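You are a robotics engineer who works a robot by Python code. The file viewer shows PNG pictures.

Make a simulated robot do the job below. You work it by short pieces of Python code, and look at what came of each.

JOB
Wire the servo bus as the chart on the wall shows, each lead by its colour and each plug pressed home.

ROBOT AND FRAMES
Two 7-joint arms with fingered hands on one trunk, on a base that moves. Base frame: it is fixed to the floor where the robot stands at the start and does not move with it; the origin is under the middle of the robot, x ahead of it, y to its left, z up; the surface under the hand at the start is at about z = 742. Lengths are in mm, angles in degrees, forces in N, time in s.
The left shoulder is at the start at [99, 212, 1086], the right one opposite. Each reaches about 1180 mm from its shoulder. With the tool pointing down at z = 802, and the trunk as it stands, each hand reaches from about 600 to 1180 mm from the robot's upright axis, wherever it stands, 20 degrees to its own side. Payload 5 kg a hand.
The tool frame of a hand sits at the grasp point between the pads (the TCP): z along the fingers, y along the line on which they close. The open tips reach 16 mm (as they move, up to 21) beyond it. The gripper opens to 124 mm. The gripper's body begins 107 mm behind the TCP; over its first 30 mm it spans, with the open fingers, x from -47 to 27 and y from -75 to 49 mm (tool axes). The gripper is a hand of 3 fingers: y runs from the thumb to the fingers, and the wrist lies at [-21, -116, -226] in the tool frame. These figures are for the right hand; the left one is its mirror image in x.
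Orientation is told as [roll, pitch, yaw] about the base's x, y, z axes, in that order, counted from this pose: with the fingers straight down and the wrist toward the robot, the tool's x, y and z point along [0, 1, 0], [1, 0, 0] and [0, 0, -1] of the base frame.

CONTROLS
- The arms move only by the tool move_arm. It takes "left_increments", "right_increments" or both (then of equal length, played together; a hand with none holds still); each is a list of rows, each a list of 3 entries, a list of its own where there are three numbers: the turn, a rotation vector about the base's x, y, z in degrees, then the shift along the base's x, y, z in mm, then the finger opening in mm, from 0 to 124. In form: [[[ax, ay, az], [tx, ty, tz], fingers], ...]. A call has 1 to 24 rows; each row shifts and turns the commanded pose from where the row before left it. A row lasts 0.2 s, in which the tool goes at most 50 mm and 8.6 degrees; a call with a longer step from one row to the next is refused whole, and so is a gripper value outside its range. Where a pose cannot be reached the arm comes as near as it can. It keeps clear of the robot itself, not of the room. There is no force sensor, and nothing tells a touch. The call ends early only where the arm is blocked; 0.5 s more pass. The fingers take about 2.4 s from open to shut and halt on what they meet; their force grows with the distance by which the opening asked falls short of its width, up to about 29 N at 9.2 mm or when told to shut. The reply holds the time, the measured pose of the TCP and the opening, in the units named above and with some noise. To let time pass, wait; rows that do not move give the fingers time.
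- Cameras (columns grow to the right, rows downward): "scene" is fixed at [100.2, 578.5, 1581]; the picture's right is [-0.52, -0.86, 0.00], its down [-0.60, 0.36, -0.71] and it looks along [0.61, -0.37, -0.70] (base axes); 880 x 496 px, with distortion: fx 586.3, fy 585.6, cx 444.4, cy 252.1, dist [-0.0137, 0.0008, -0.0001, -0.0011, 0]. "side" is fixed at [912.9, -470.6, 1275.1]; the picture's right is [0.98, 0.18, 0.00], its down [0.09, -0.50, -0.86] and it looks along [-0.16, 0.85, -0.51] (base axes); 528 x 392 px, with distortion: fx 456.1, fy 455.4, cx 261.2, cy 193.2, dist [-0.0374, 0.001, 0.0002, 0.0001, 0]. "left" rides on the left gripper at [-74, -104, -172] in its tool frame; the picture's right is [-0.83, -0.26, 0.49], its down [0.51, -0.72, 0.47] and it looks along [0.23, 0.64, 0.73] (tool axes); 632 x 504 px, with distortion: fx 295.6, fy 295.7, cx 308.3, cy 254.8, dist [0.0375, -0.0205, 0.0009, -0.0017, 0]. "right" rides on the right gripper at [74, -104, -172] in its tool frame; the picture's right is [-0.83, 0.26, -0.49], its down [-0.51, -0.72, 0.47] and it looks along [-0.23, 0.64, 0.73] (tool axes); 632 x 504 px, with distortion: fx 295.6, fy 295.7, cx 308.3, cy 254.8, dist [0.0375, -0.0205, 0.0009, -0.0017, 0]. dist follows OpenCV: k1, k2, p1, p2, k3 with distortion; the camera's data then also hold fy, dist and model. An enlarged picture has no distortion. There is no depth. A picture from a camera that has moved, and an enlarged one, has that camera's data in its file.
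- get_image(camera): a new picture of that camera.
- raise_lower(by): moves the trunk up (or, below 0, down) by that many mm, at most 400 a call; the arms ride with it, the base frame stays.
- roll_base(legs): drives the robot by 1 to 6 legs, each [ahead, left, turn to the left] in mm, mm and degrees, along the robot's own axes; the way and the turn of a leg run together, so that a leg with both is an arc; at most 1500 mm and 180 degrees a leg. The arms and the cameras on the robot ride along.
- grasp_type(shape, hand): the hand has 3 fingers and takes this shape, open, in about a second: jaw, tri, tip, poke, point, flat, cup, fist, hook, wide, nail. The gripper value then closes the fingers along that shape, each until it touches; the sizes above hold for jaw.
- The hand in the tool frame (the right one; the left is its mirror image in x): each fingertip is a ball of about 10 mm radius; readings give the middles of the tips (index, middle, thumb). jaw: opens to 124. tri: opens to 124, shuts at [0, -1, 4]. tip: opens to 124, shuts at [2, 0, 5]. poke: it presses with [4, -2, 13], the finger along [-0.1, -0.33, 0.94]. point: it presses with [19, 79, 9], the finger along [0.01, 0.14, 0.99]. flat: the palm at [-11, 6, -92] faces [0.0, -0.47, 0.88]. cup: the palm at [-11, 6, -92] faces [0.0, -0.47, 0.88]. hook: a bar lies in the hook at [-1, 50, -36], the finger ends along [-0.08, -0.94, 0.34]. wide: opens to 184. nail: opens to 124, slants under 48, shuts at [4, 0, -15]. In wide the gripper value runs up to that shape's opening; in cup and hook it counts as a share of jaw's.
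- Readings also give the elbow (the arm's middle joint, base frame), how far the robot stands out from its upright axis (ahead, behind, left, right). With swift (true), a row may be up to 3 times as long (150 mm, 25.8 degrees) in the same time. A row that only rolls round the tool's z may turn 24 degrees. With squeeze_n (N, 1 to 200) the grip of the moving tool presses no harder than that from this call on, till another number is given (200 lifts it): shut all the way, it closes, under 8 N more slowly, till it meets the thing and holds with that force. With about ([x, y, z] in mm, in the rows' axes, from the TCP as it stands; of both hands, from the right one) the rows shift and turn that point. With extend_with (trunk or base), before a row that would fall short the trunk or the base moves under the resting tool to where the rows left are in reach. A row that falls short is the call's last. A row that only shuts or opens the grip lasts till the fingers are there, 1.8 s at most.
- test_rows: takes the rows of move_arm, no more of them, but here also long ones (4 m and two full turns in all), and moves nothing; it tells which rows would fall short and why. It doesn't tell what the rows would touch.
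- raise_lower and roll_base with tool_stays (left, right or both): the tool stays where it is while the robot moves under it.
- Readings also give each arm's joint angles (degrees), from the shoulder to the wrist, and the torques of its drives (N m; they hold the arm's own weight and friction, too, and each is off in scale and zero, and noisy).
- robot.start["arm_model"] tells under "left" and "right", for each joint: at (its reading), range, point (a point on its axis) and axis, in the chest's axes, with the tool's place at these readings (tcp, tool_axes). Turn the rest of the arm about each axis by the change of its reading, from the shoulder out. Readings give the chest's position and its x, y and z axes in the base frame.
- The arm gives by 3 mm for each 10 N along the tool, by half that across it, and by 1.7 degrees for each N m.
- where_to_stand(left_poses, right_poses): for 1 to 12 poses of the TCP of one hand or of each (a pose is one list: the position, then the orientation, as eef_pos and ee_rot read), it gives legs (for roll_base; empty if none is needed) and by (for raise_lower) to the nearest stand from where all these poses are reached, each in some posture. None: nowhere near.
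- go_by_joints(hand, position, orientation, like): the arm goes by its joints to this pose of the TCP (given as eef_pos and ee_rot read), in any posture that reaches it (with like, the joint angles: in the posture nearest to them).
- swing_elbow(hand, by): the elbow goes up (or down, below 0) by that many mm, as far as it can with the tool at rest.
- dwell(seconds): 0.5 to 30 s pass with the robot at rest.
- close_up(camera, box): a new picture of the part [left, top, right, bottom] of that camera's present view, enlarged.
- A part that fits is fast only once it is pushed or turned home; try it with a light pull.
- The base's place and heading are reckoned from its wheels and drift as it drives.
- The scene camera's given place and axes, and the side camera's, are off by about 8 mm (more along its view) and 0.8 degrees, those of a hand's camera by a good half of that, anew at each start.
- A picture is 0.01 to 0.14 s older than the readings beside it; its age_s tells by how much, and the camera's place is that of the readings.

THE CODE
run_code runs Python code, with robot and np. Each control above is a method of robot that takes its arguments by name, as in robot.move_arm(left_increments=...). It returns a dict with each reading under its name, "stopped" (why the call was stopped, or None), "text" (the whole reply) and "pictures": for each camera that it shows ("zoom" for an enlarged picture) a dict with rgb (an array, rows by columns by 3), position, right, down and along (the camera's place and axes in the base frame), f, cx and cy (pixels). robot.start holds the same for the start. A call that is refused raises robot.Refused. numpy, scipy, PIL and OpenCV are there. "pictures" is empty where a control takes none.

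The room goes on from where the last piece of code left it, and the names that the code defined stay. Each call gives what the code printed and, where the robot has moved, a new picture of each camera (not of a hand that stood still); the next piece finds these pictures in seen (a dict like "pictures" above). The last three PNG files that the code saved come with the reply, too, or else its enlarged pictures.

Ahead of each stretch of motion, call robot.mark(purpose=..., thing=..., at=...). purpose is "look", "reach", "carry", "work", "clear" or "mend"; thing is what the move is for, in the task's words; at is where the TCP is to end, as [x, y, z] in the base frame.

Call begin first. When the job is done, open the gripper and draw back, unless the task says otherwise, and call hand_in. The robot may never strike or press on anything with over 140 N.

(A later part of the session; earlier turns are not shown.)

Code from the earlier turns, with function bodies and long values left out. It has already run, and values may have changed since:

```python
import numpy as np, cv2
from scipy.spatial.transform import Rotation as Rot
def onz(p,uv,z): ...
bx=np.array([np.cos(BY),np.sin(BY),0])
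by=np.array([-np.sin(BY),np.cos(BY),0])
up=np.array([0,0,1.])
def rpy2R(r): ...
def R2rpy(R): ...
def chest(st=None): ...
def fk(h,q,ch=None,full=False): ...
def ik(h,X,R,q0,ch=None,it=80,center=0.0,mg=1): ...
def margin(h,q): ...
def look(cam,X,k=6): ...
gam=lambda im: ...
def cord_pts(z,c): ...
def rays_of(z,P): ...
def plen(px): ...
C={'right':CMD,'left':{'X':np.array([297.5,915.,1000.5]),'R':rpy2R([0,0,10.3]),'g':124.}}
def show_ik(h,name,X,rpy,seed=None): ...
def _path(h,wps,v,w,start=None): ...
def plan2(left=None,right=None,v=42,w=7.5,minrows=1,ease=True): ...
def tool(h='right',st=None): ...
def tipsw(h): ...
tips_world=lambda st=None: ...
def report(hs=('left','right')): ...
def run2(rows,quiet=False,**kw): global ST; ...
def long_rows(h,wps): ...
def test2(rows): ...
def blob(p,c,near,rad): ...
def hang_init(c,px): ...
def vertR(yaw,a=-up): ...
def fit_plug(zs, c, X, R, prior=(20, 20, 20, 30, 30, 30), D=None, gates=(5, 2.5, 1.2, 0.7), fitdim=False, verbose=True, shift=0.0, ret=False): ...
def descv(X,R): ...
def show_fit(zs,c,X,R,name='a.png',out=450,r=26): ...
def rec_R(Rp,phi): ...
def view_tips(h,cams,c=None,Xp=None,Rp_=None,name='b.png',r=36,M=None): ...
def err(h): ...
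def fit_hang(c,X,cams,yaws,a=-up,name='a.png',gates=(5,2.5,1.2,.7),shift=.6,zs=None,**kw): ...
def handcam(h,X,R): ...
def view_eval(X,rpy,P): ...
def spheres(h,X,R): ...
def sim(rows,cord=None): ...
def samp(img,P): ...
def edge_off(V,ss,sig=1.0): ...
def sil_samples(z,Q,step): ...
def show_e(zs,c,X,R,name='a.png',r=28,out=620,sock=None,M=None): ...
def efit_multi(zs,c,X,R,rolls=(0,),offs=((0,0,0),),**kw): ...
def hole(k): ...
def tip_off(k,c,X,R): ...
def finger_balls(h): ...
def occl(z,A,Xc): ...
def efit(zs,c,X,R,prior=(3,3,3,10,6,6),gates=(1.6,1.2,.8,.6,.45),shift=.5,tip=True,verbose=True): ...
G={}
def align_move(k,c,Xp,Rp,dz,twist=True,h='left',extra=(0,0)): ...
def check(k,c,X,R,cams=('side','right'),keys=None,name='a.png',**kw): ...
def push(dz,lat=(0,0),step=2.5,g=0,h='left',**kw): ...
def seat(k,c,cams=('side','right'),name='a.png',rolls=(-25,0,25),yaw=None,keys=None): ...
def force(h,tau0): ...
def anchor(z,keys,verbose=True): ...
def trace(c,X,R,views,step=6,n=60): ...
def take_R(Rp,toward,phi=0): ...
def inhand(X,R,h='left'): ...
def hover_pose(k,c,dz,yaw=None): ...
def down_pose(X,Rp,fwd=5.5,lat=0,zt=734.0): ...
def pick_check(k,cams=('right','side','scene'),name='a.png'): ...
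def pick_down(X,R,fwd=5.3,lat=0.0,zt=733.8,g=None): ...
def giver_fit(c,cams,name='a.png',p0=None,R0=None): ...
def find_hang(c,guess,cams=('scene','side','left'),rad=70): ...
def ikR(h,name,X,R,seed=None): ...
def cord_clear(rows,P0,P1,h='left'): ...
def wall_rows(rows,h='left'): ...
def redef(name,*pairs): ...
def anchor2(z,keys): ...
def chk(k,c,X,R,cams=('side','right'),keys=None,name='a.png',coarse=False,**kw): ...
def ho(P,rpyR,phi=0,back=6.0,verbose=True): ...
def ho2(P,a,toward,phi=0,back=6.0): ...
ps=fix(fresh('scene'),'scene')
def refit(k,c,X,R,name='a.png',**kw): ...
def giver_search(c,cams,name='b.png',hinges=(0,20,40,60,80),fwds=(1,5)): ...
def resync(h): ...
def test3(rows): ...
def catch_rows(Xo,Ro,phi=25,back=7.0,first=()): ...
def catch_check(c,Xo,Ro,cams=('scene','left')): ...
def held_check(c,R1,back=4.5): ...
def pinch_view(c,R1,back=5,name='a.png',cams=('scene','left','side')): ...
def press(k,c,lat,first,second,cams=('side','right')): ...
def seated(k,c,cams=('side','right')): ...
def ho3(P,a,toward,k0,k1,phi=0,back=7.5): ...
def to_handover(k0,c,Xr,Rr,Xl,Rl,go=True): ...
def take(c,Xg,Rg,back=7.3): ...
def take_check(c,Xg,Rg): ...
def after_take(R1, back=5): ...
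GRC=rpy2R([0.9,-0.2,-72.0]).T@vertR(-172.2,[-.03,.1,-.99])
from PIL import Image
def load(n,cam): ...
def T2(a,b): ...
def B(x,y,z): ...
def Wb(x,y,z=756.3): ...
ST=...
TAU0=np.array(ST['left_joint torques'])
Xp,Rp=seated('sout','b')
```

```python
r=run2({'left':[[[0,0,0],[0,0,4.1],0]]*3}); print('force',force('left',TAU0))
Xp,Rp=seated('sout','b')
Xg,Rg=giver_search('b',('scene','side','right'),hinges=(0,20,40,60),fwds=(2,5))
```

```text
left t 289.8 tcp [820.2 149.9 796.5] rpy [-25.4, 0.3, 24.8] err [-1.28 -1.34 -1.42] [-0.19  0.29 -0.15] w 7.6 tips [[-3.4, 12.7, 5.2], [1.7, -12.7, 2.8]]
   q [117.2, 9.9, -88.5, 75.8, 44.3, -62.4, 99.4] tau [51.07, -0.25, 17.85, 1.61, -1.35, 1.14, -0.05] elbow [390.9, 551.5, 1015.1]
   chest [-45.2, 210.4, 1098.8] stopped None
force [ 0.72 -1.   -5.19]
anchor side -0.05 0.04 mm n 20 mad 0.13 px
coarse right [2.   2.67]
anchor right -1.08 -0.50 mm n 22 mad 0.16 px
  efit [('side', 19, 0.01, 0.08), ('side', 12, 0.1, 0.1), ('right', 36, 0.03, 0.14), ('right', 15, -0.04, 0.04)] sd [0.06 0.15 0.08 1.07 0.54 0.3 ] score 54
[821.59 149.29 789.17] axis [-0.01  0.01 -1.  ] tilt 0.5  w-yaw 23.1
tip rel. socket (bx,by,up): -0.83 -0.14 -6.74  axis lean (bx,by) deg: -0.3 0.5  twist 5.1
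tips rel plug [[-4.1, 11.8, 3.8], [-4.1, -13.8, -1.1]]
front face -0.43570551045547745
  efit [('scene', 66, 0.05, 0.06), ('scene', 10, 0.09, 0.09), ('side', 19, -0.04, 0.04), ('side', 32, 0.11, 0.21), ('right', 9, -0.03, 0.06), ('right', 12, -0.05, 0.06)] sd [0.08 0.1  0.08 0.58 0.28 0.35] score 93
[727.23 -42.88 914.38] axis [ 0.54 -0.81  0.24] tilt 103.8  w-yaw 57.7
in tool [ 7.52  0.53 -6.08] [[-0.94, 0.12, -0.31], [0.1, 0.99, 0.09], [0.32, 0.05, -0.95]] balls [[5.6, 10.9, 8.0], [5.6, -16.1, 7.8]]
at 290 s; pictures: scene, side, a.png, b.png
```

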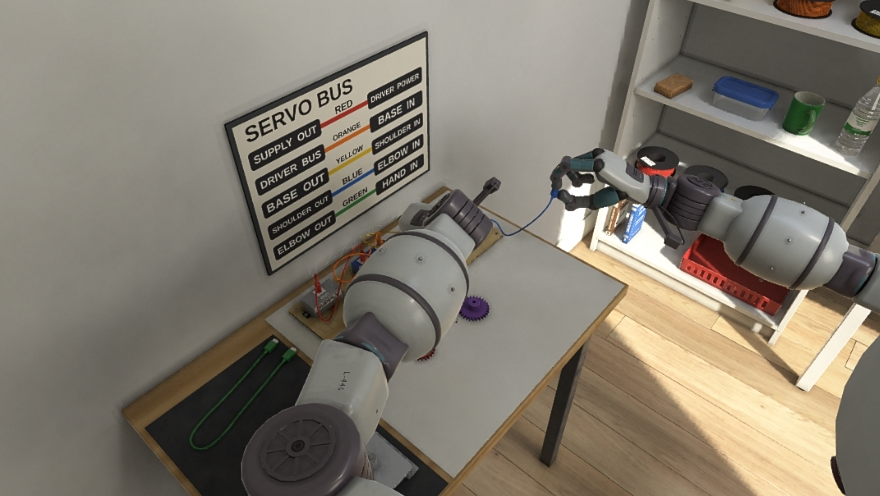

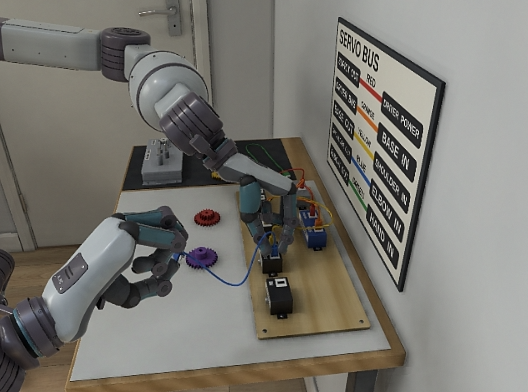

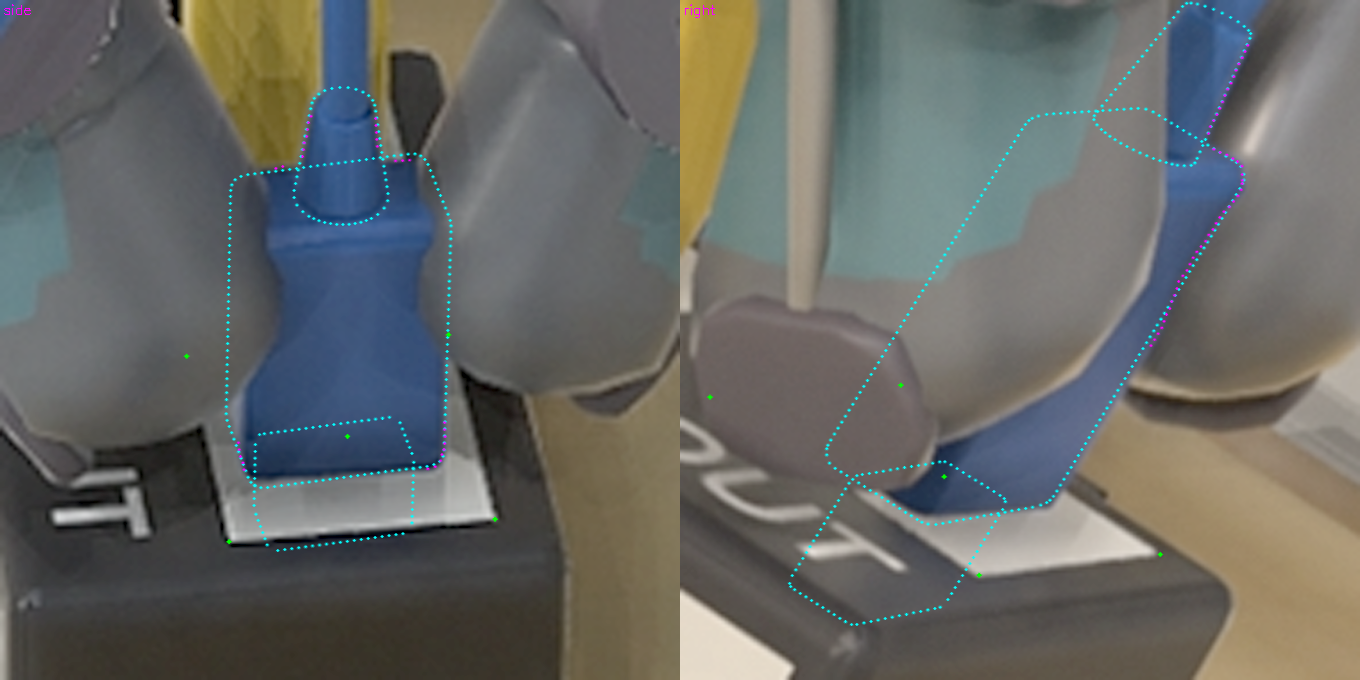

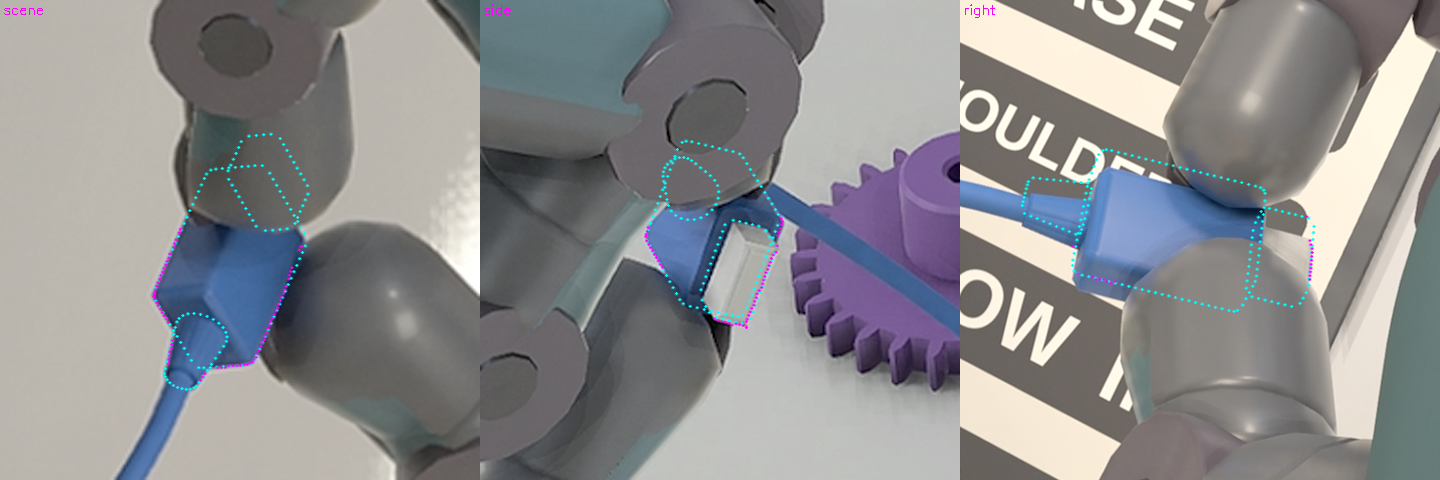

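```python
gp0,gR0=G['gp'].copy(),G['gR'].copy(); gp0[1]=-1; Nn=np.array([4.5,-1,-7]); Hy=Rot.from_euler('y',-20,degrees=True).as_matrix()
G['gp']=Nn+Hy@(gp0-Nn); G['gR']=Hy@gR0
Xr,Rr,Xl,Rl,Rpg=ho3((728,185,988),-by-.08*up,-bx,'sout','ein')
to_handover('sout','b',Xr,Rr,Xl,Rl)
Xg,Rg=giver_fit('b',('scene','left','right'),p0=gp0,R0=gR0)
```

```text
--- plug [728. 185. 988.] right rpy [142.56 -78.22 -86.23] left rpy [-85.43   0.    17.98]
right  err 0.0 margin 47 [ 59.  25. -13.  97.  -3.  30.  58.] elbow [ 241. -152.  696.] wrist [628.  13. 836.]
left  err 0.0 margin 39 [ 81.  21. -43. 105.  34. -35. 102.] elbow [243. 631. 784.] wrist [545. 376. 984.]
   apart 16 lowest 923 774 span 205 wall 180
14 rows; hands apart [130, 135, 146, 177, 182, 179, 173, 166, 154, 140, 124, 108, 95, 89] 
 wall min 104 lowest 774 cord span [225, 225, 225, 225, 223, 218, 209, 200, 191, 185, 185, 193, 204, 211]
every row is in reach
left fingertips at the last pose, as now bent (base frame): [[715.0, 262.0, 1029.0], [676.0, 330.0, 1019.0], [690.0, 256.0, 1025.0]]
right fingertips at the last pose, as now bent (base frame): [[726.0, 174.0, 1000.0], [711.0, 123.0, 974.0], [727.0, 176.0, 973.0]]
t: 295.2
left_eef_pos: [710.4, 245.5, 1022.0]
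left_ee_rot: [-81.1, 0.3, 18.0]
left_gripper_width: 22.3
left_shape: tip
left_fingertips: [[-2.2, 20.2, 4.9], [12.9, -4.3, -57.5], [-0.4, -22.2, 3.2]]
left_joint angles: [99.7, 37.3, -62.1, 108.1, 33.8, -29.8, 122.5]
left_joint torques: [37.91, 5.6, 16.22, 5.2, -0.45, 1.32, -0.14]
left_elbow: [247.4, 745.0, 923.0]
right_eef_pos: [731.0, 149.9, 993.3]
right_ee_rot: [134.2, -80.5, -79.5]
right_gripper_width: 6.7
right_shape: nail
right_fingertips: [[5.9, 12.4, -14.5], [-13.6, -3.6, -69.1], [3.2, -14.4, -16.6]]
right_joint angles: [57.1, 29.4, -11.3, 99.2, -3.1, 27.9, 59.7]
right_joint torques: [23.45, 15.84, 12.12, 14.74, 0.76, 0.77, 0.32]
right_elbow: [226.4, -190.1, 705.4]
left joints allow a turn about the tool's z of: [360.0, -150.0]
right joints allow a turn about the tool's z of: [200.0, -240.0]
trunk travel left (down, up): [-274.0, 289.0]
robot x, y, heading: [-126.0, 194.9, 10.2]
stands out: [882.0, 297.0, 566.0, 527.0]
chest position: [-44.9, 210.3, 1097.2]
chest axes: [[0.7946, 0.1411, -0.5905], [-0.1748, 0.9846, 0.0], [0.5814, 0.1032, 0.8071]]
stopped in row 14 (right hand): the arm was blocked; the commanded pose is now the measured one
left t 295.2 tcp [ 710.4  245.5 1022. ] rpy [-81.1, 0.3, 18.0] err [0. 0. 0.] [0. 0. 0.] w 22.3 tips [[-2.2, 20.2, 4.9], [-0.4, -22.2, 3.2]]
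   q [99.7, 37.3, -62.1, 108.1, 33.8, -29.8, 122.5] tau [37.91, 5.6, 16.22, 5.2, -0.45, 1.32, -0.14] elbow [247.4, 745.0, 923.0]
right t 295.2 tcp [731.  149.9 993.3] rpy [134.2, -80.5, -79.5] err [0. 0. 0.] [0. 0. 0.] w 6.7 tips [[5.9, 12.4, -14.5], [3.2, -14.4, -16.6]]
   q [57.1, 29.4, -11.3, 99.2, -3.1, 27.9, 59.7] tau [23.45, 15.84, 12.12, 14.74, 0.76, 0.77, 0.32] elbow [226.4, -190.1, 705.4]
   chest [-44.9, 210.3, 1097.2] stopped stopped in row 14 (right hand): the arm was blocked; the commanded pose is now the measured one
  efit [('scene', 52, 0.02, 0.05), ('left', 59, -0.01, 0.03), ('left', 5, 0.04, 0.04), ('right', 32, 0.04, 0.05), ('right', 12, 0.18, 0.22), ('right', 26, 0.1, 0.1)] sd [0.57 0.39 0.55 0.27 0.17 0.26] score 148
[722.95 149.18 991.6 ] axis [ 0.61 -0.79 -0.05] tilt 87.3  w-yaw -63.1
in tool [ 5.95 -1.8  -5.45] [-0.95  0.1  -0.29] [0.08 0.99 0.09] balls [[  4.04  13.25   9.57]
 [  4.54 -13.76   8.99]]
at 295 s; pictures: scene, right, left, side, a.png
```

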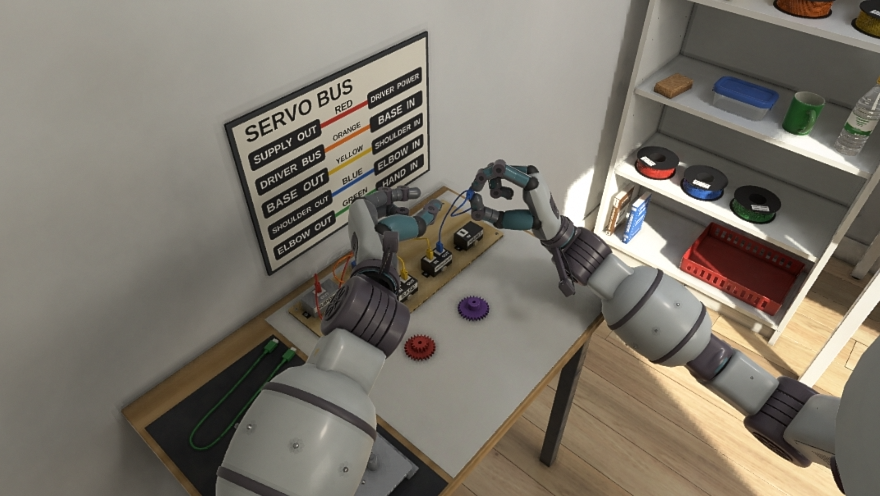

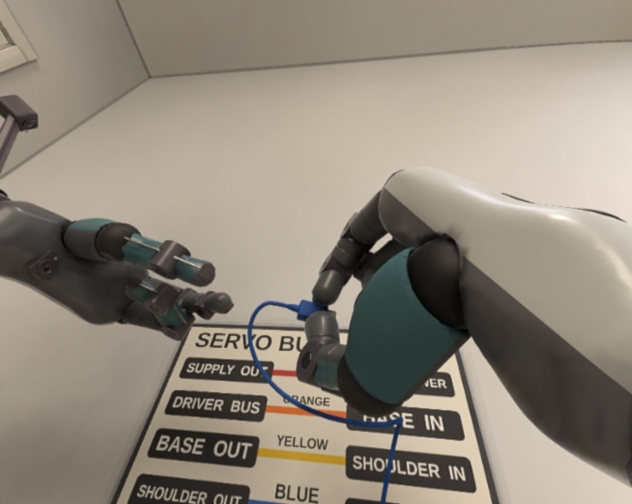

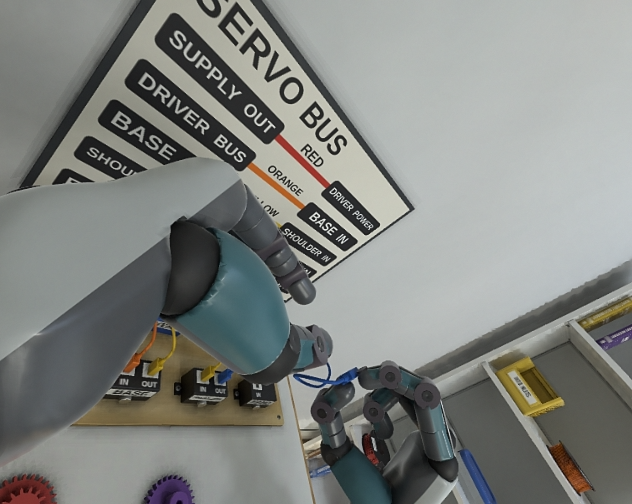

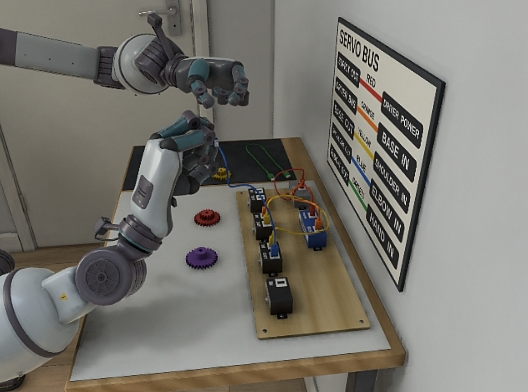

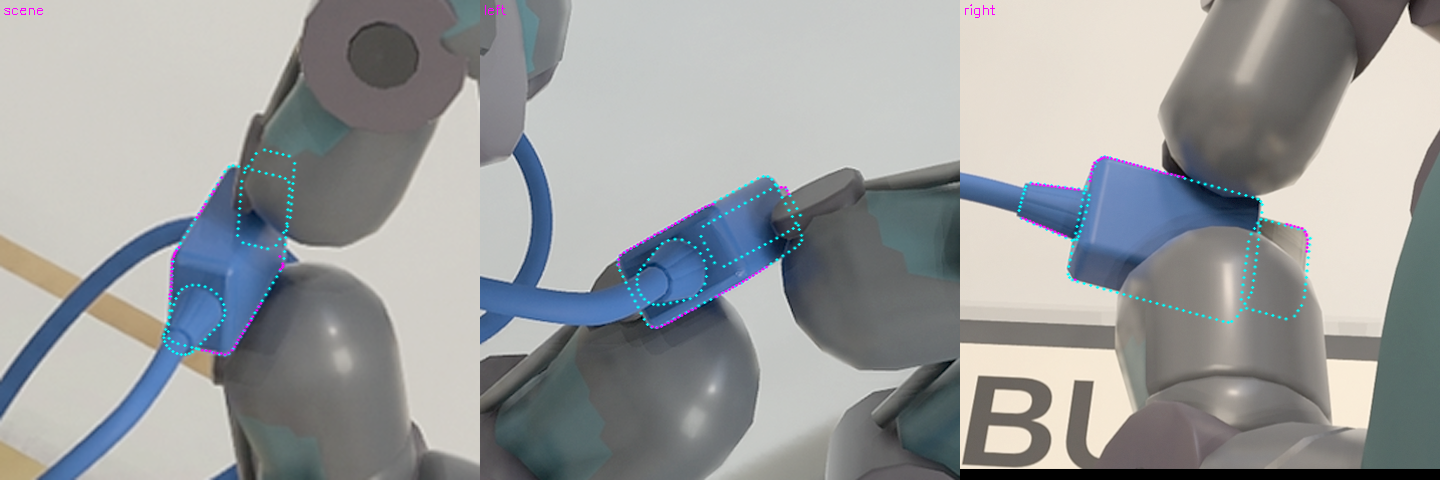

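```python
ch=chest(); p,Rr_,P,A=fk('right',ST['right_joint angles'],ch,True); print(P.round())
for uv in((627,287),(447,496),(443,187)): X=onz(ps,uv,742); print('table corner',X.round(),(X@bx).round(),(X@by).round())
for t in np.linspace(0,1,6): X=P[3]+(P[5]-P[3])*t; print(round(t,1),X.round(),'bx %.0f by %.0f'%(X@bx,X@by))
ims=[]
for cam,M in(('scene',np.array([520,-60,790.])),('side',np.array([520,-60,790.]))):
    z=look(cam,M,2.2); ims.append(cv2.resize(gam(z['rgb']),(int(z['rgb'].shape[1]*520/z['rgb'].shape[0]),520)))
Image.fromarray(np.hstack(ims)).save('a.png')
```

```text
[[  -7.   87. 1085.]
 [   8.    5. 1085.]
 [  64.  -57.  969.]
 [ 228. -189.  705.]
 [ 365. -146.  733.]
 [ 614.  -26.  849.]
 [ 641.    4.  887.]]
table corner [ 579. -135.  742.] 509.0 -307.0
table corner [407. 382. 742.] 504.0 238.0
table corner [1037.   12.  742.] 990.0 -309.0
0.0 [ 228. -189.  705.] bx 159 by -250
0.2 [ 305. -156.  734.] bx 242 by -243
0.4 [ 383. -123.  763.] bx 326 by -236
0.6 [460. -91. 791.] bx 409 by -228
0.8 [537. -58. 820.] bx 493 by -221
1.0 [614. -26. 849.] bx 576 by -214
at 295 s; pictures: a.png
```

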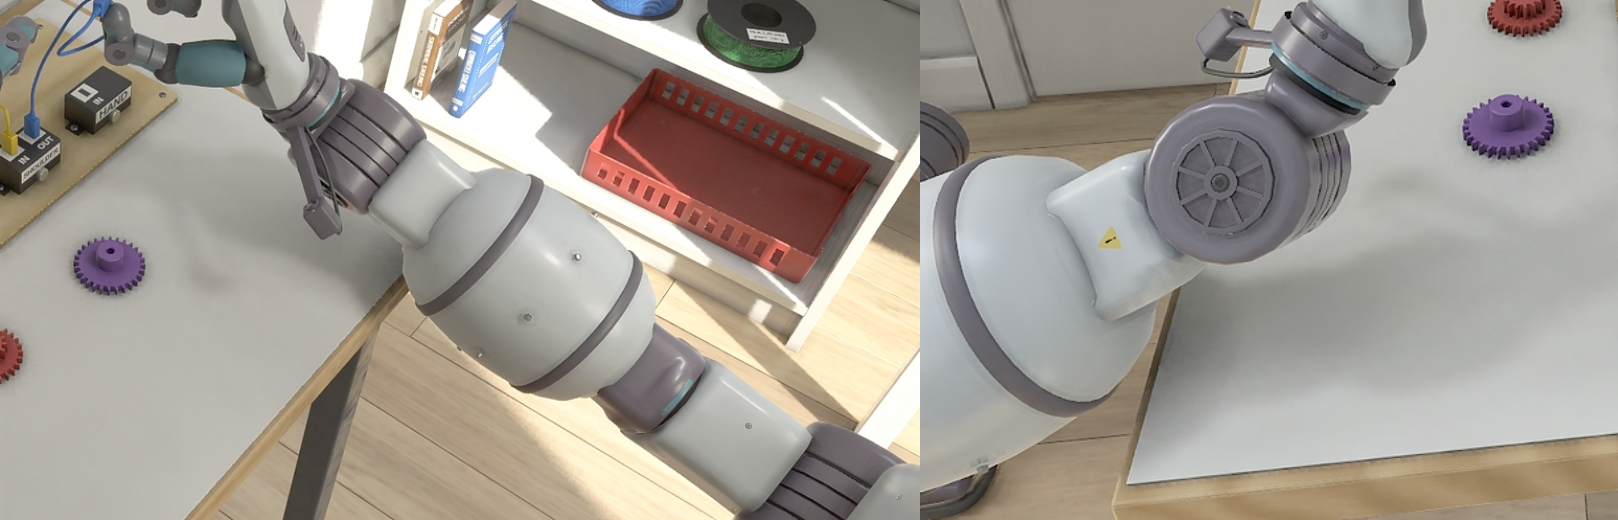

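```python
Xt,Rt=tool('right'); Nw=Xg+2.0*Rg[:,0]+1.5*Rg[:,2]
Hw=Rot.from_rotvec(np.radians(-20)*Rt[:,1]).as_matrix(); Xg2=Nw+Hw@(Xg-Nw); Rg2=Hw@Rg; print(Xg2,Rg2.T,'balls',(tipsw('right')[[0,2]]-Xg2)@Rg2)
Rl=take_R(Rg2,bx); Xl=Xg2-6.8*Rg2[:,0]-Rl@np.array([-.9,-.8,4.5])-[0,0,0]
rows=plan2(left=[(Xl-40*Rg2[:,0]+[0,0,18],Rl,24),(Xl-14*Rg2[:,0]+[0,0,5],Rl,25,1.5),(Xl,Rl,24,2)]); sim(rows); test3(rows)
robot.mark(purpose='reach',thing='second blue plug in the right hand',at=Xl.round().tolist())
r=run2(rows); X1,R1=take_check('b',Xg,Rg)
print('tips rel swung plug',((tipsw('left')[[0,2]]-Xg2)@Rg2).round(1).tolist())
```

```text
[723.8  149.05 991.56] [[ 0.31 -0.95 -0.06]
 [ 0.06 -0.05  1.  ]
 [-0.95 -0.31  0.05]] balls [[  6.44  13.06   8.9 ]
 [  7.17 -13.9    7.16]]
7 rows; hands apart [81, 55, 37, 26, 18, 15, 14] 
 wall min 186 lowest 788 cord span [0, 0, 0, 0, 0, 0, 0]
every row is in reach
left fingertips at the last pose, as now bent (base frame): [[742.0, 162.0, 993.0], [699.0, 214.0, 983.0], [701.0, 151.0, 993.0]]
left t 297.8 tcp [720.  161.8 992.6] rpy [-86.8, 2.8, 18.1] err [-1.01  1.74  1.25] [-0.53  0.03 -0.06] w 24.9 tips [[-1.6, 22.2, 4.2], [0.3, -23.7, 3.5]]
   q [91.7, 26.0, -58.1, 104.7, 21.8, -31.4, 128.0] tau [39.11, 2.38, 13.96, 7.14, -0.47, 1.48, -0.2] elbow [272.6, 667.1, 850.8]
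   chest [-44.9, 210.5, 1098.2] stopped None
  efit [('scene', 34, -0.01, 0.07), ('left', 7, -0.01, 0.03), ('right', 20, 0.04, 0.09), ('right', 13, 0.01, 0.03)] sd [0.68 0.46 0.66 0.9  0.46 0.46] score 56
[723.19 148.89 991.78] axis [ 0.6  -0.79 -0.06] tilt 86.3  w-yaw -98.3
tips rel plug [[-1.0, -0.6, -24.9], [-16.7, 1.6, 18.2]] [array([-0., -0., -0.]), array([0.64, 0.75, 0.59]), array([ 0.02,  0.56, -0.3 ])] [[ 0.6  -0.79 -0.06]
 [-0.01 -0.09  1.  ]
 [-0.8  -0.6  -0.06]]
tips rel swung plug [[-9.1, 1.8, -22.5], [-9.9, 0.0, 23.4]]
at 298 s; pictures: scene, left, side, b.png
```

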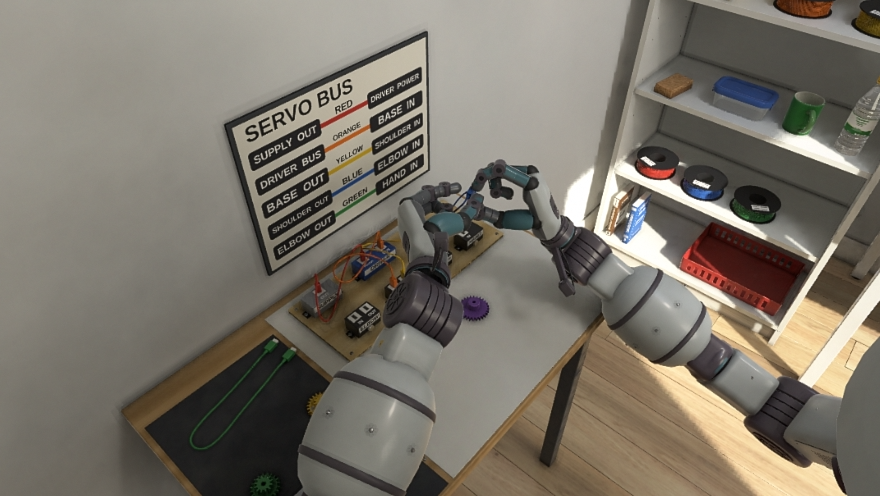

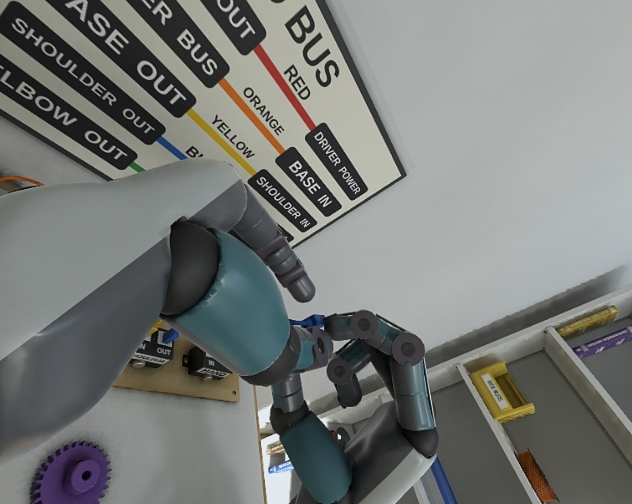

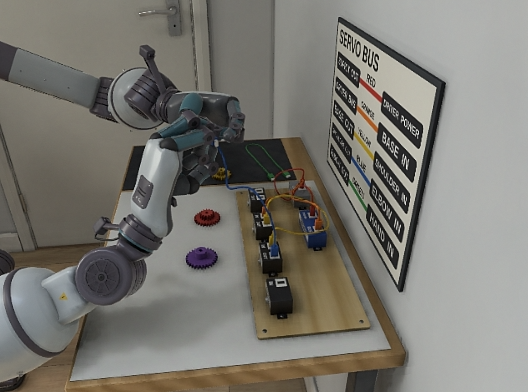

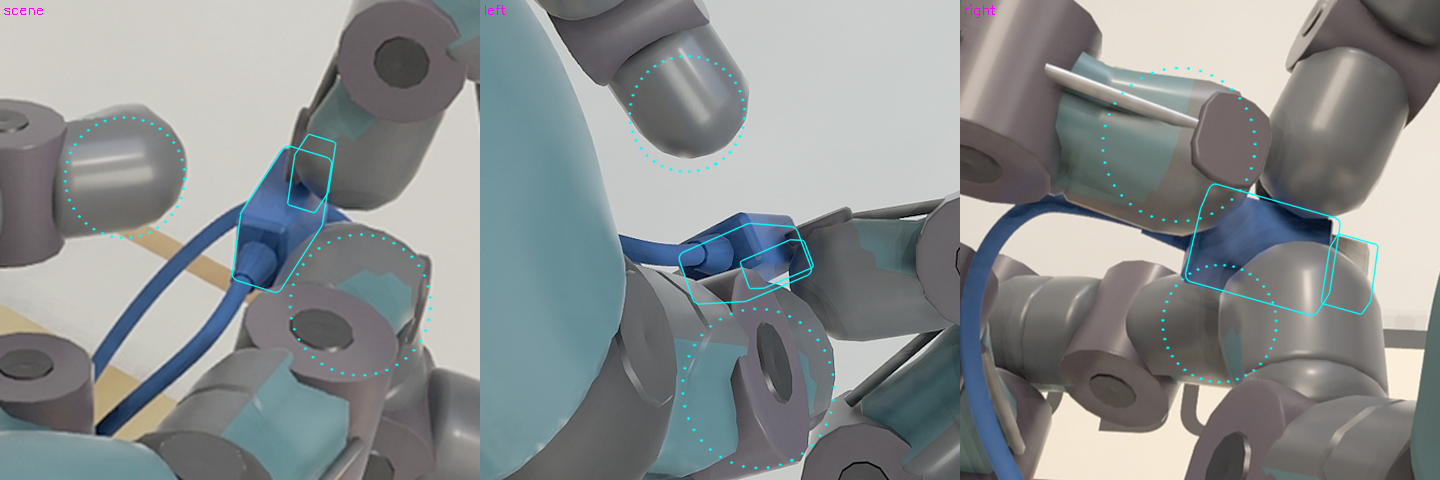

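```python
d=(2.0*Rg2[:,0]-1.2*Rg2[:,1]-.3*Rg2[:,2])
r=run2({'left':[[[0,0,0],d.tolist(),20],[[0,0,0],[0,0,0],9]]})
X1,R1=take_check('b',(Xg+Xg2)/2,Rot.from_rotvec(np.radians(-12)*Rt[:,1]).as_matrix()@Rg)
print('tips rel swung plug',((tipsw('left')[[0,2]]-Xg2)@Rg2).round(1).tolist(),ST['right_gripper_width'],ST['right_fingertips'])
```

```text
left t 299.5 tcp [721.6 159.7 990.6] rpy [-86.8, 2.8, 18.1] err [-0.24  1.39  0.59] [-0.53  0.03 -0.06] w 9.2 tips [[-3.0, 9.6, 5.1], [0.3, -13.9, 2.3]]
   q [91.6, 25.7, -58.1, 104.5, 21.6, -31.5, 127.9] tau [39.28, 2.15, 14.47, 8.35, -0.28, 1.55, -0.13] elbow [271.5, 663.9, 848.6]
   chest [-44.8, 210.4, 1098.2] stopped None
  efit [('scene', 3, 0.01, 0.02), ('scene', 5, -0.01, 0.02), ('left', 2, -0.0, 0.03), ('right', 3, -0.0, 0.01)] sd [0.74 1.   0.85 2.96 1.77 2.41] score 13
[724.61 150.11 991.44] axis [ 0.38 -0.92 -0.1 ] tilt 84.3  w-yaw -55.7
tips rel plug [[-4.2, 1.2, -10.2], [-8.7, -1.7, 13.1]] [array([-0., -0., -0.]), array([0.09, 0.08, 0.13]), array([ 0.01,  0.11, -0.07])] [[ 0.38 -0.92 -0.1 ]
 [ 0.06 -0.08  0.99]
 [-0.92 -0.38  0.02]]
tips rel swung plug [[-5.6, 1.4, -10.9], [-8.5, -1.8, 12.6]] 6.7 [[5.9, 12.4, -14.5], [-13.6, -3.6, -69.1], [3.2, -14.4, -16.6]]
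at 300 s; pictures: scene, left, side, b.png
```

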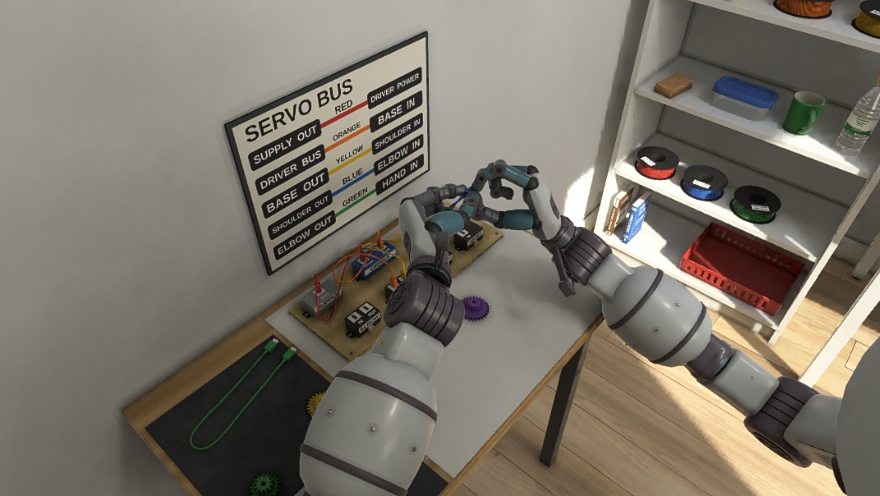

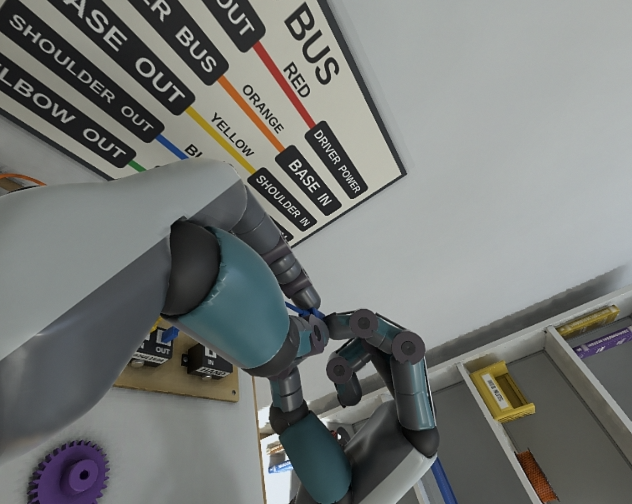

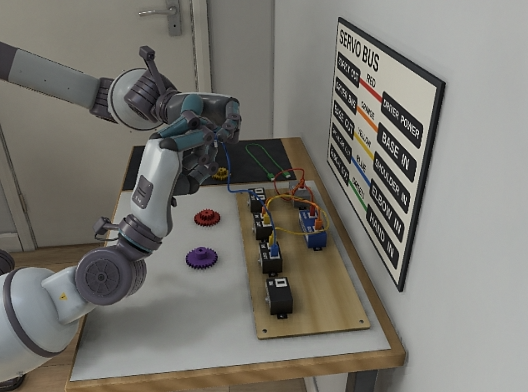

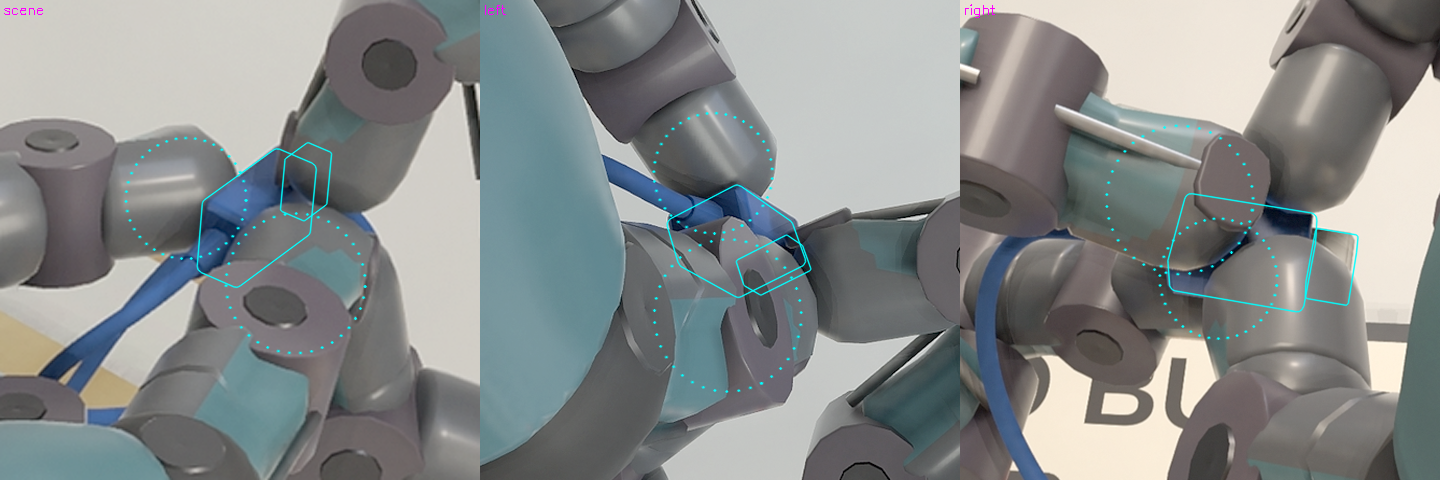

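```python
r=run2({'left':[[[0,0,0],[0,0,0],0]]},squeeze_n=14)
a=Rg2[:,0]
robot.mark(purpose='clear',thing='second blue plug',at=(C['right']['X']+35*a).round().tolist())
r=run2({'right':[[[0,0,0],[0,0,0],20],[[0,0,0],(15*a+[0,0,2]).tolist(),20],[[0,0,0],(20*a-8*bx+[0,0,6]).tolist(),20]]})
after_take(Rg2,7); Xt,Rt=tool('left'); Xe=Xt+Rt@G['pt']
zs=[look(k,Xe) for k in('scene','right','side')]
for z in zs: z['fb']=finger_balls('right')+finger_balls('left')
X2,R2=efit_multi(zs[:2],'b',Xe,Rt@GRC,shift=1.5,rolls=(-10,0,10),offs=((0,0,0),2*a,-2*a,-4*a,(0,0,2),(0,0,-2)),prior=(2,2,2,10,8,8),gates=(2.5,1.8,1.2,.8,.6)); show_e(zs,'b',X2,R2,out=500)
print('tips rel plug',((tipsw('left')[[0,2]]-X2)@R2).round(1).tolist())
```

```text
left t 300.6 tcp [721.7 159.7 990.8] rpy [-86.8, 2.8, 18.1] err [-0.14  1.39  0.79] [-0.53  0.03 -0.06] w 8.0 tips [[-3.0, 10.1, 4.1], [0.9, -12.5, 3.8]]
   q [91.6, 25.7, -58.1, 104.5, 21.5, -31.5, 127.9] tau [38.89, 1.85, 14.27, 7.96, -0.33, 1.45, -0.36] elbow [273.7, 662.2, 850.5]
   chest [-44.8, 210.4, 1098.2] stopped None
right t 302.6 tcp [735.7 115.  999. ] rpy [134.4, -80.5, -79.6] err [ 1.5   0.78 -0.04] [ 0.01 -0.03  0.1 ] w 20.5 tips [[5.5, 20.4, -14.8], [2.6, -21.1, -16.5]]
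   q [56.7, 32.2, -9.8, 98.3, -1.7, 29.7, 61.4] tau [22.18, 17.46, 14.55, 13.3, 1.02, 0.49, 0.28] elbow [223.5, -211.6, 714.6]
   chest [-44.6, 210.7, 1098.2] stopped None
  efit [('scene', 19, 0.0, 0.01), ('scene', 28, 0.17, 0.17), ('scene', 3, -0.01, 0.01), ('right', 17, -0.02, 0.07), ('right', 47, 0.0, 0.08)] sd [0.78 0.54 0.73 1.09 0.32 0.45] score 68
[725.38 149.93 990.55] axis [ 0.36 -0.93 -0.1 ] tilt 84.2  w-yaw -127.1
tips rel plug [[-6.0, -0.3, -10.4], [-7.5, 0.5, 12.5]]
at 303 s; pictures: scene, right, side, a.png
```

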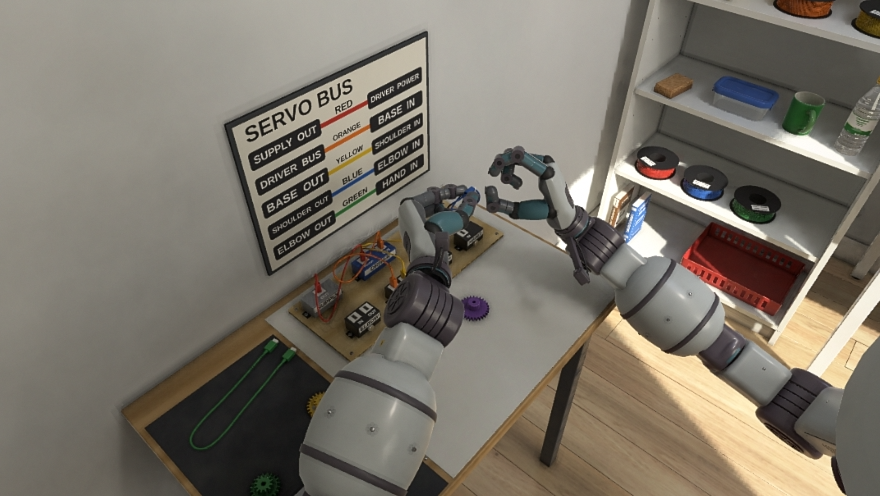

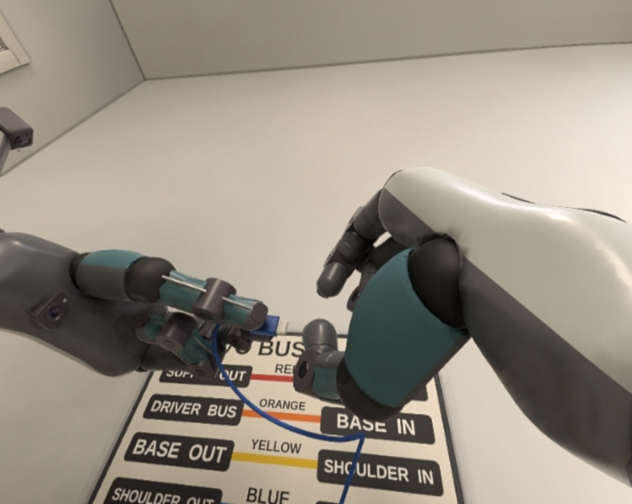

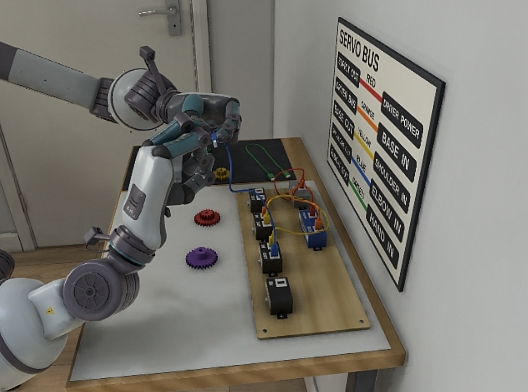

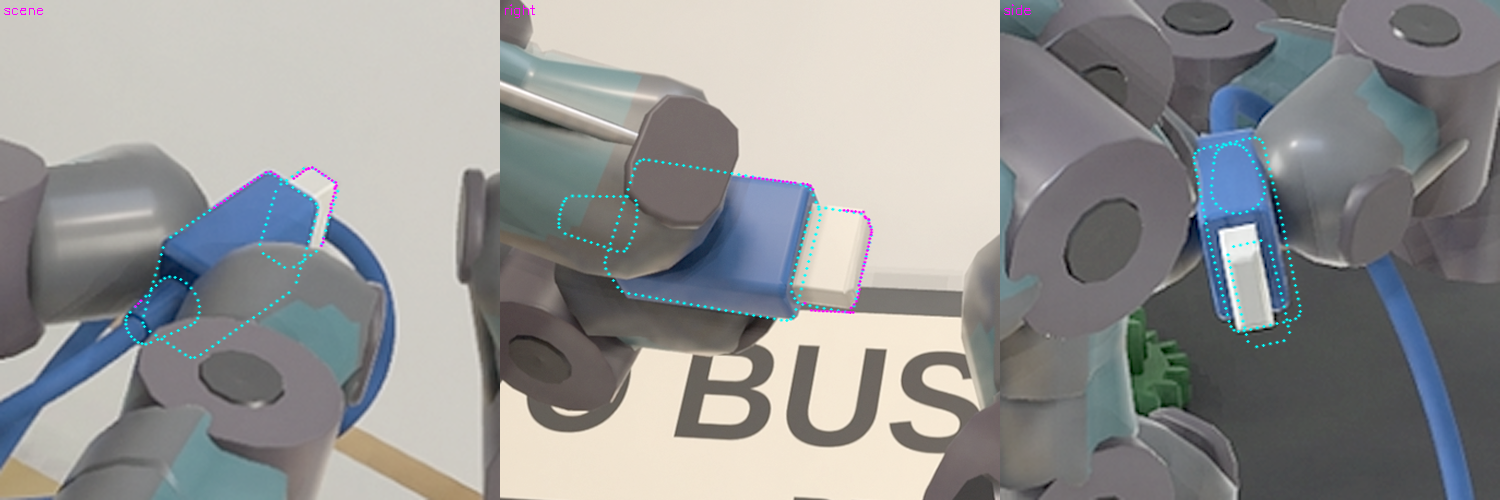

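```python
def fore_clear(h,q):
    p,R,P,A=fk(h,q,ch,True); L=np.array([P[4]+(P[5]-P[4])*t for t in np.linspace(0,1,11)]+[P[3]]); r=np.array([45,55,68,72,72,72,68,55,45,50,55,60])
    Q=np.c_[L@bx,L@by,L[:,2]]; D=np.maximum(np.maximum(np.array([505,-309,700])-Q,Q-np.array([990,800,743])),0)
    return (np.linalg.norm(D,axis=1)-r).min()
def arms(rows):
    global ch; ch=chest()
    for h,rs in rows.items():
        X,R=C[h]['X'].copy(),C[h]['R'].copy(); q=np.array(ST[h+'_joint angles']); out=[]; mg=[]
        for a,t,g in rs:
            X=X+t; R=Rot.from_rotvec(np.radians(a)).as_matrix()@R; q,e=ik(h,X,R,q,ch,center=0,it=12); out.append(int(fore_clear(h,q))); mg.append(int(margin(h,q)))
        print(h,'forearm-table',out,'min margin',min(mg),'end',q.round())
print('now',fore_clear('right',ST['right_joint angles']),'at the blocked goal',fore_clear('right',[59,25,-13,97,-3,30,58]),'yellow hand-over',fore_clear('right',[63.4,42.5,-27.6,96.6,27.1,34.0,43.7]))
inhand(X2+[-1,.6,1.2],R2); Ph,Rh=hover_pose('ein','b',7); print(Ph,R2rpy(Rh))
rows=plan2(right=[(np.array([700,110,985.]),rpy2R([0,-60,52]),19),(np.array([620,180,920.]),rpy2R([0,-35,30]),18),(np.array([580,272,872.]),rpy2R([0,-25,22]),18)],
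           left=[(C['left']['X']+14*by+[0,0,-2],C['left']['R'],0,1.5),(np.array([725,310,935.]),rpy2R([-32,-8,-22]),0),(Ph+[0,0,35]-12*bx+2*by,Rh,0),(Ph,Rh,0,2)])
sim(rows,cord=[hole('sout')+[0,0,27],('left',[0,0,-5])]); arms(rows); test3(rows)
```

```text
now 12.01378286224471 at the blocked goal -15.751995210258073 yellow hand-over 13.927663821095763
[754.7  366.34 812.47] [ -2.5    3.4  -60.17]
21 rows; hands apart [47, 56, 68, 83, 98, 114, 131, 148, 163, 172, 176, 174, 173, 171, 169, 165, 157, 144, 141, 126, 119] 
 wall min 84 lowest 802 cord span [211, 212, 212, 212, 213, 214, 217, 220, 224, 228, 231, 232, 234, 235, 236, 237, 236, 233, 230, 228, 227]
left forearm-table [54, 56, 88, 139, 195, 234, 250, 263, 275, 286, 296, 301, 301, 300, 297, 293, 287, 280, 263, 251, 245] min margin 1 end [ 150.   13. -146.   69.   -7.   39.  116.]
right forearm-table [23, 41, 62, 84, 107, 131, 155, 180, 203, 213, 222, 230, 236, 241, 246, 249, 248, 243, 233, 226, 223] min margin 9 end [112.  48. -84. 133.  21. -76.  78.]
every row is in reach
left fingertips at the last pose, as now bent (base frame): [[757.0, 357.0, 809.0], [770.0, 374.0, 883.0], [748.0, 379.0, 811.0]]
right fingertips at the last pose, as now bent (base frame): [[589.0, 281.0, 893.0], [558.0, 249.0, 921.0], [555.0, 265.0, 877.0]]
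at 303 s; pictures: scene, side
```

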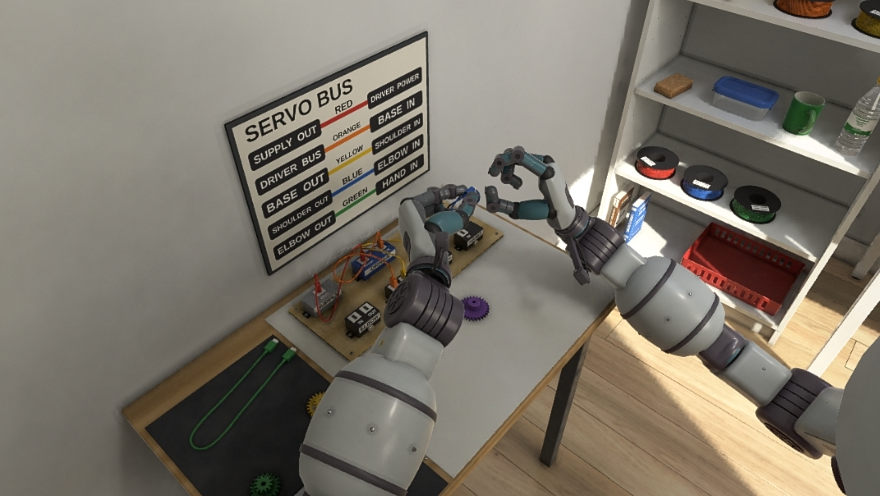

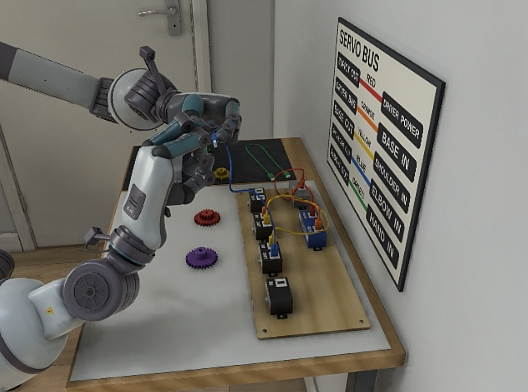

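```python
import inspect
robot.mark(purpose='carry',thing='second blue plug to ELBOW IN',at=Ph.round().tolist())
r=run2(rows)
print(ST['left_joint angles'],ST['right_joint angles'],{k:v for k,v in ST.items() if 'elbow' in k})
Xp,Rp=chk('ein','b',*G['exp'],cams=('side','right','scene'),keys=['ein','eout'],coarse=True,rolls=(-10,0,10),offs=((0,0,0),(0,2,0),(0,-2,0),(2,0,0),(-2,0,0),(0,0,4)))
TAU0=np.array(ST['left_joint torques'])
```

```text
left t 307.3 tcp [753.9 368.8 814.2] rpy [-3.0, 3.1, -60.0] err [-0.8   2.46  1.73] [-0.51  0.29  0.19] w 7.4 tips [[-3.0, 9.0, 4.5], [0.9, -12.5, 3.8]]
   q [122.7, 26.5, -89.3, 68.6, 107.5, -60.1, -32.5] tau [47.37, 2.9, 15.69, 0.79, 0.92, 0.81, -0.16] elbow [335.7, 677.7, 1061.1]
right t 307.3 tcp [581.1 271.3 872. ] rpy [0.0, -24.7, 22.0] err [ 1.1 -0.7  0. ] [-0.11  0.28 -0.  ] w 19.0 tips [[5.4, 18.9, -15.0], [2.6, -20.0, -15.9]]
   q [110.6, 48.3, -81.5, 132.9, 20.8, -76.0, 76.9] tau [24.05, 6.07, 19.31, 3.91, -2.24, 0.44, 0.31] elbow [391.6, -265.8, 1000.9]
   chest [-44.7, 210.5, 1097.9] stopped None
[122.7, 26.5, -89.3, 68.6, 107.5, -60.1, -32.5] [110.6, 48.3, -81.5, 132.9, 20.8, -76.0, 76.9] {'left_elbow': [335.7, 677.7, 1061.1], 'right_elbow': [391.6, -265.8, 1000.9]}
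anchor side 0.00 -0.02 mm n 105 mad 0.12 px
coarse right [-1.33  0.  ]
anchor right 0.66 0.84 mm n 112 mad 0.16 px
anchor scene -0.00 0.04 mm n 97 mad 0.06 px
  efit [('side', 7, -0.35, 0.35), ('side', 34, -0.11, 0.28), ('right', 39, 0.04, 0.07), ('right', 33, 0.26, 0.32), ('right', 8, -0.09, 0.1), ('scene', 15, -0.04, 0.04), ('scene', 28, 0.13, 0.15), ('scene', 4, 0.02, 0.03)] sd [0.12 0.06 0.08 0.8  0.22 0.53] score 82
[753.53 367.54 803.83] axis [-0.05  0.01 -1.  ] tilt 3.0  w-yaw -165.4
tip rel. socket (bx,by,up): 1.07 1.29 7.94  axis lean (bx,by) deg: -2.7 1.4  twist -3.4
tips rel plug [[-5.7, 0.4, -8.0], [-6.8, 2.4, 13.7]]
at 307 s; pictures: scene, right, left, side, a.png
```

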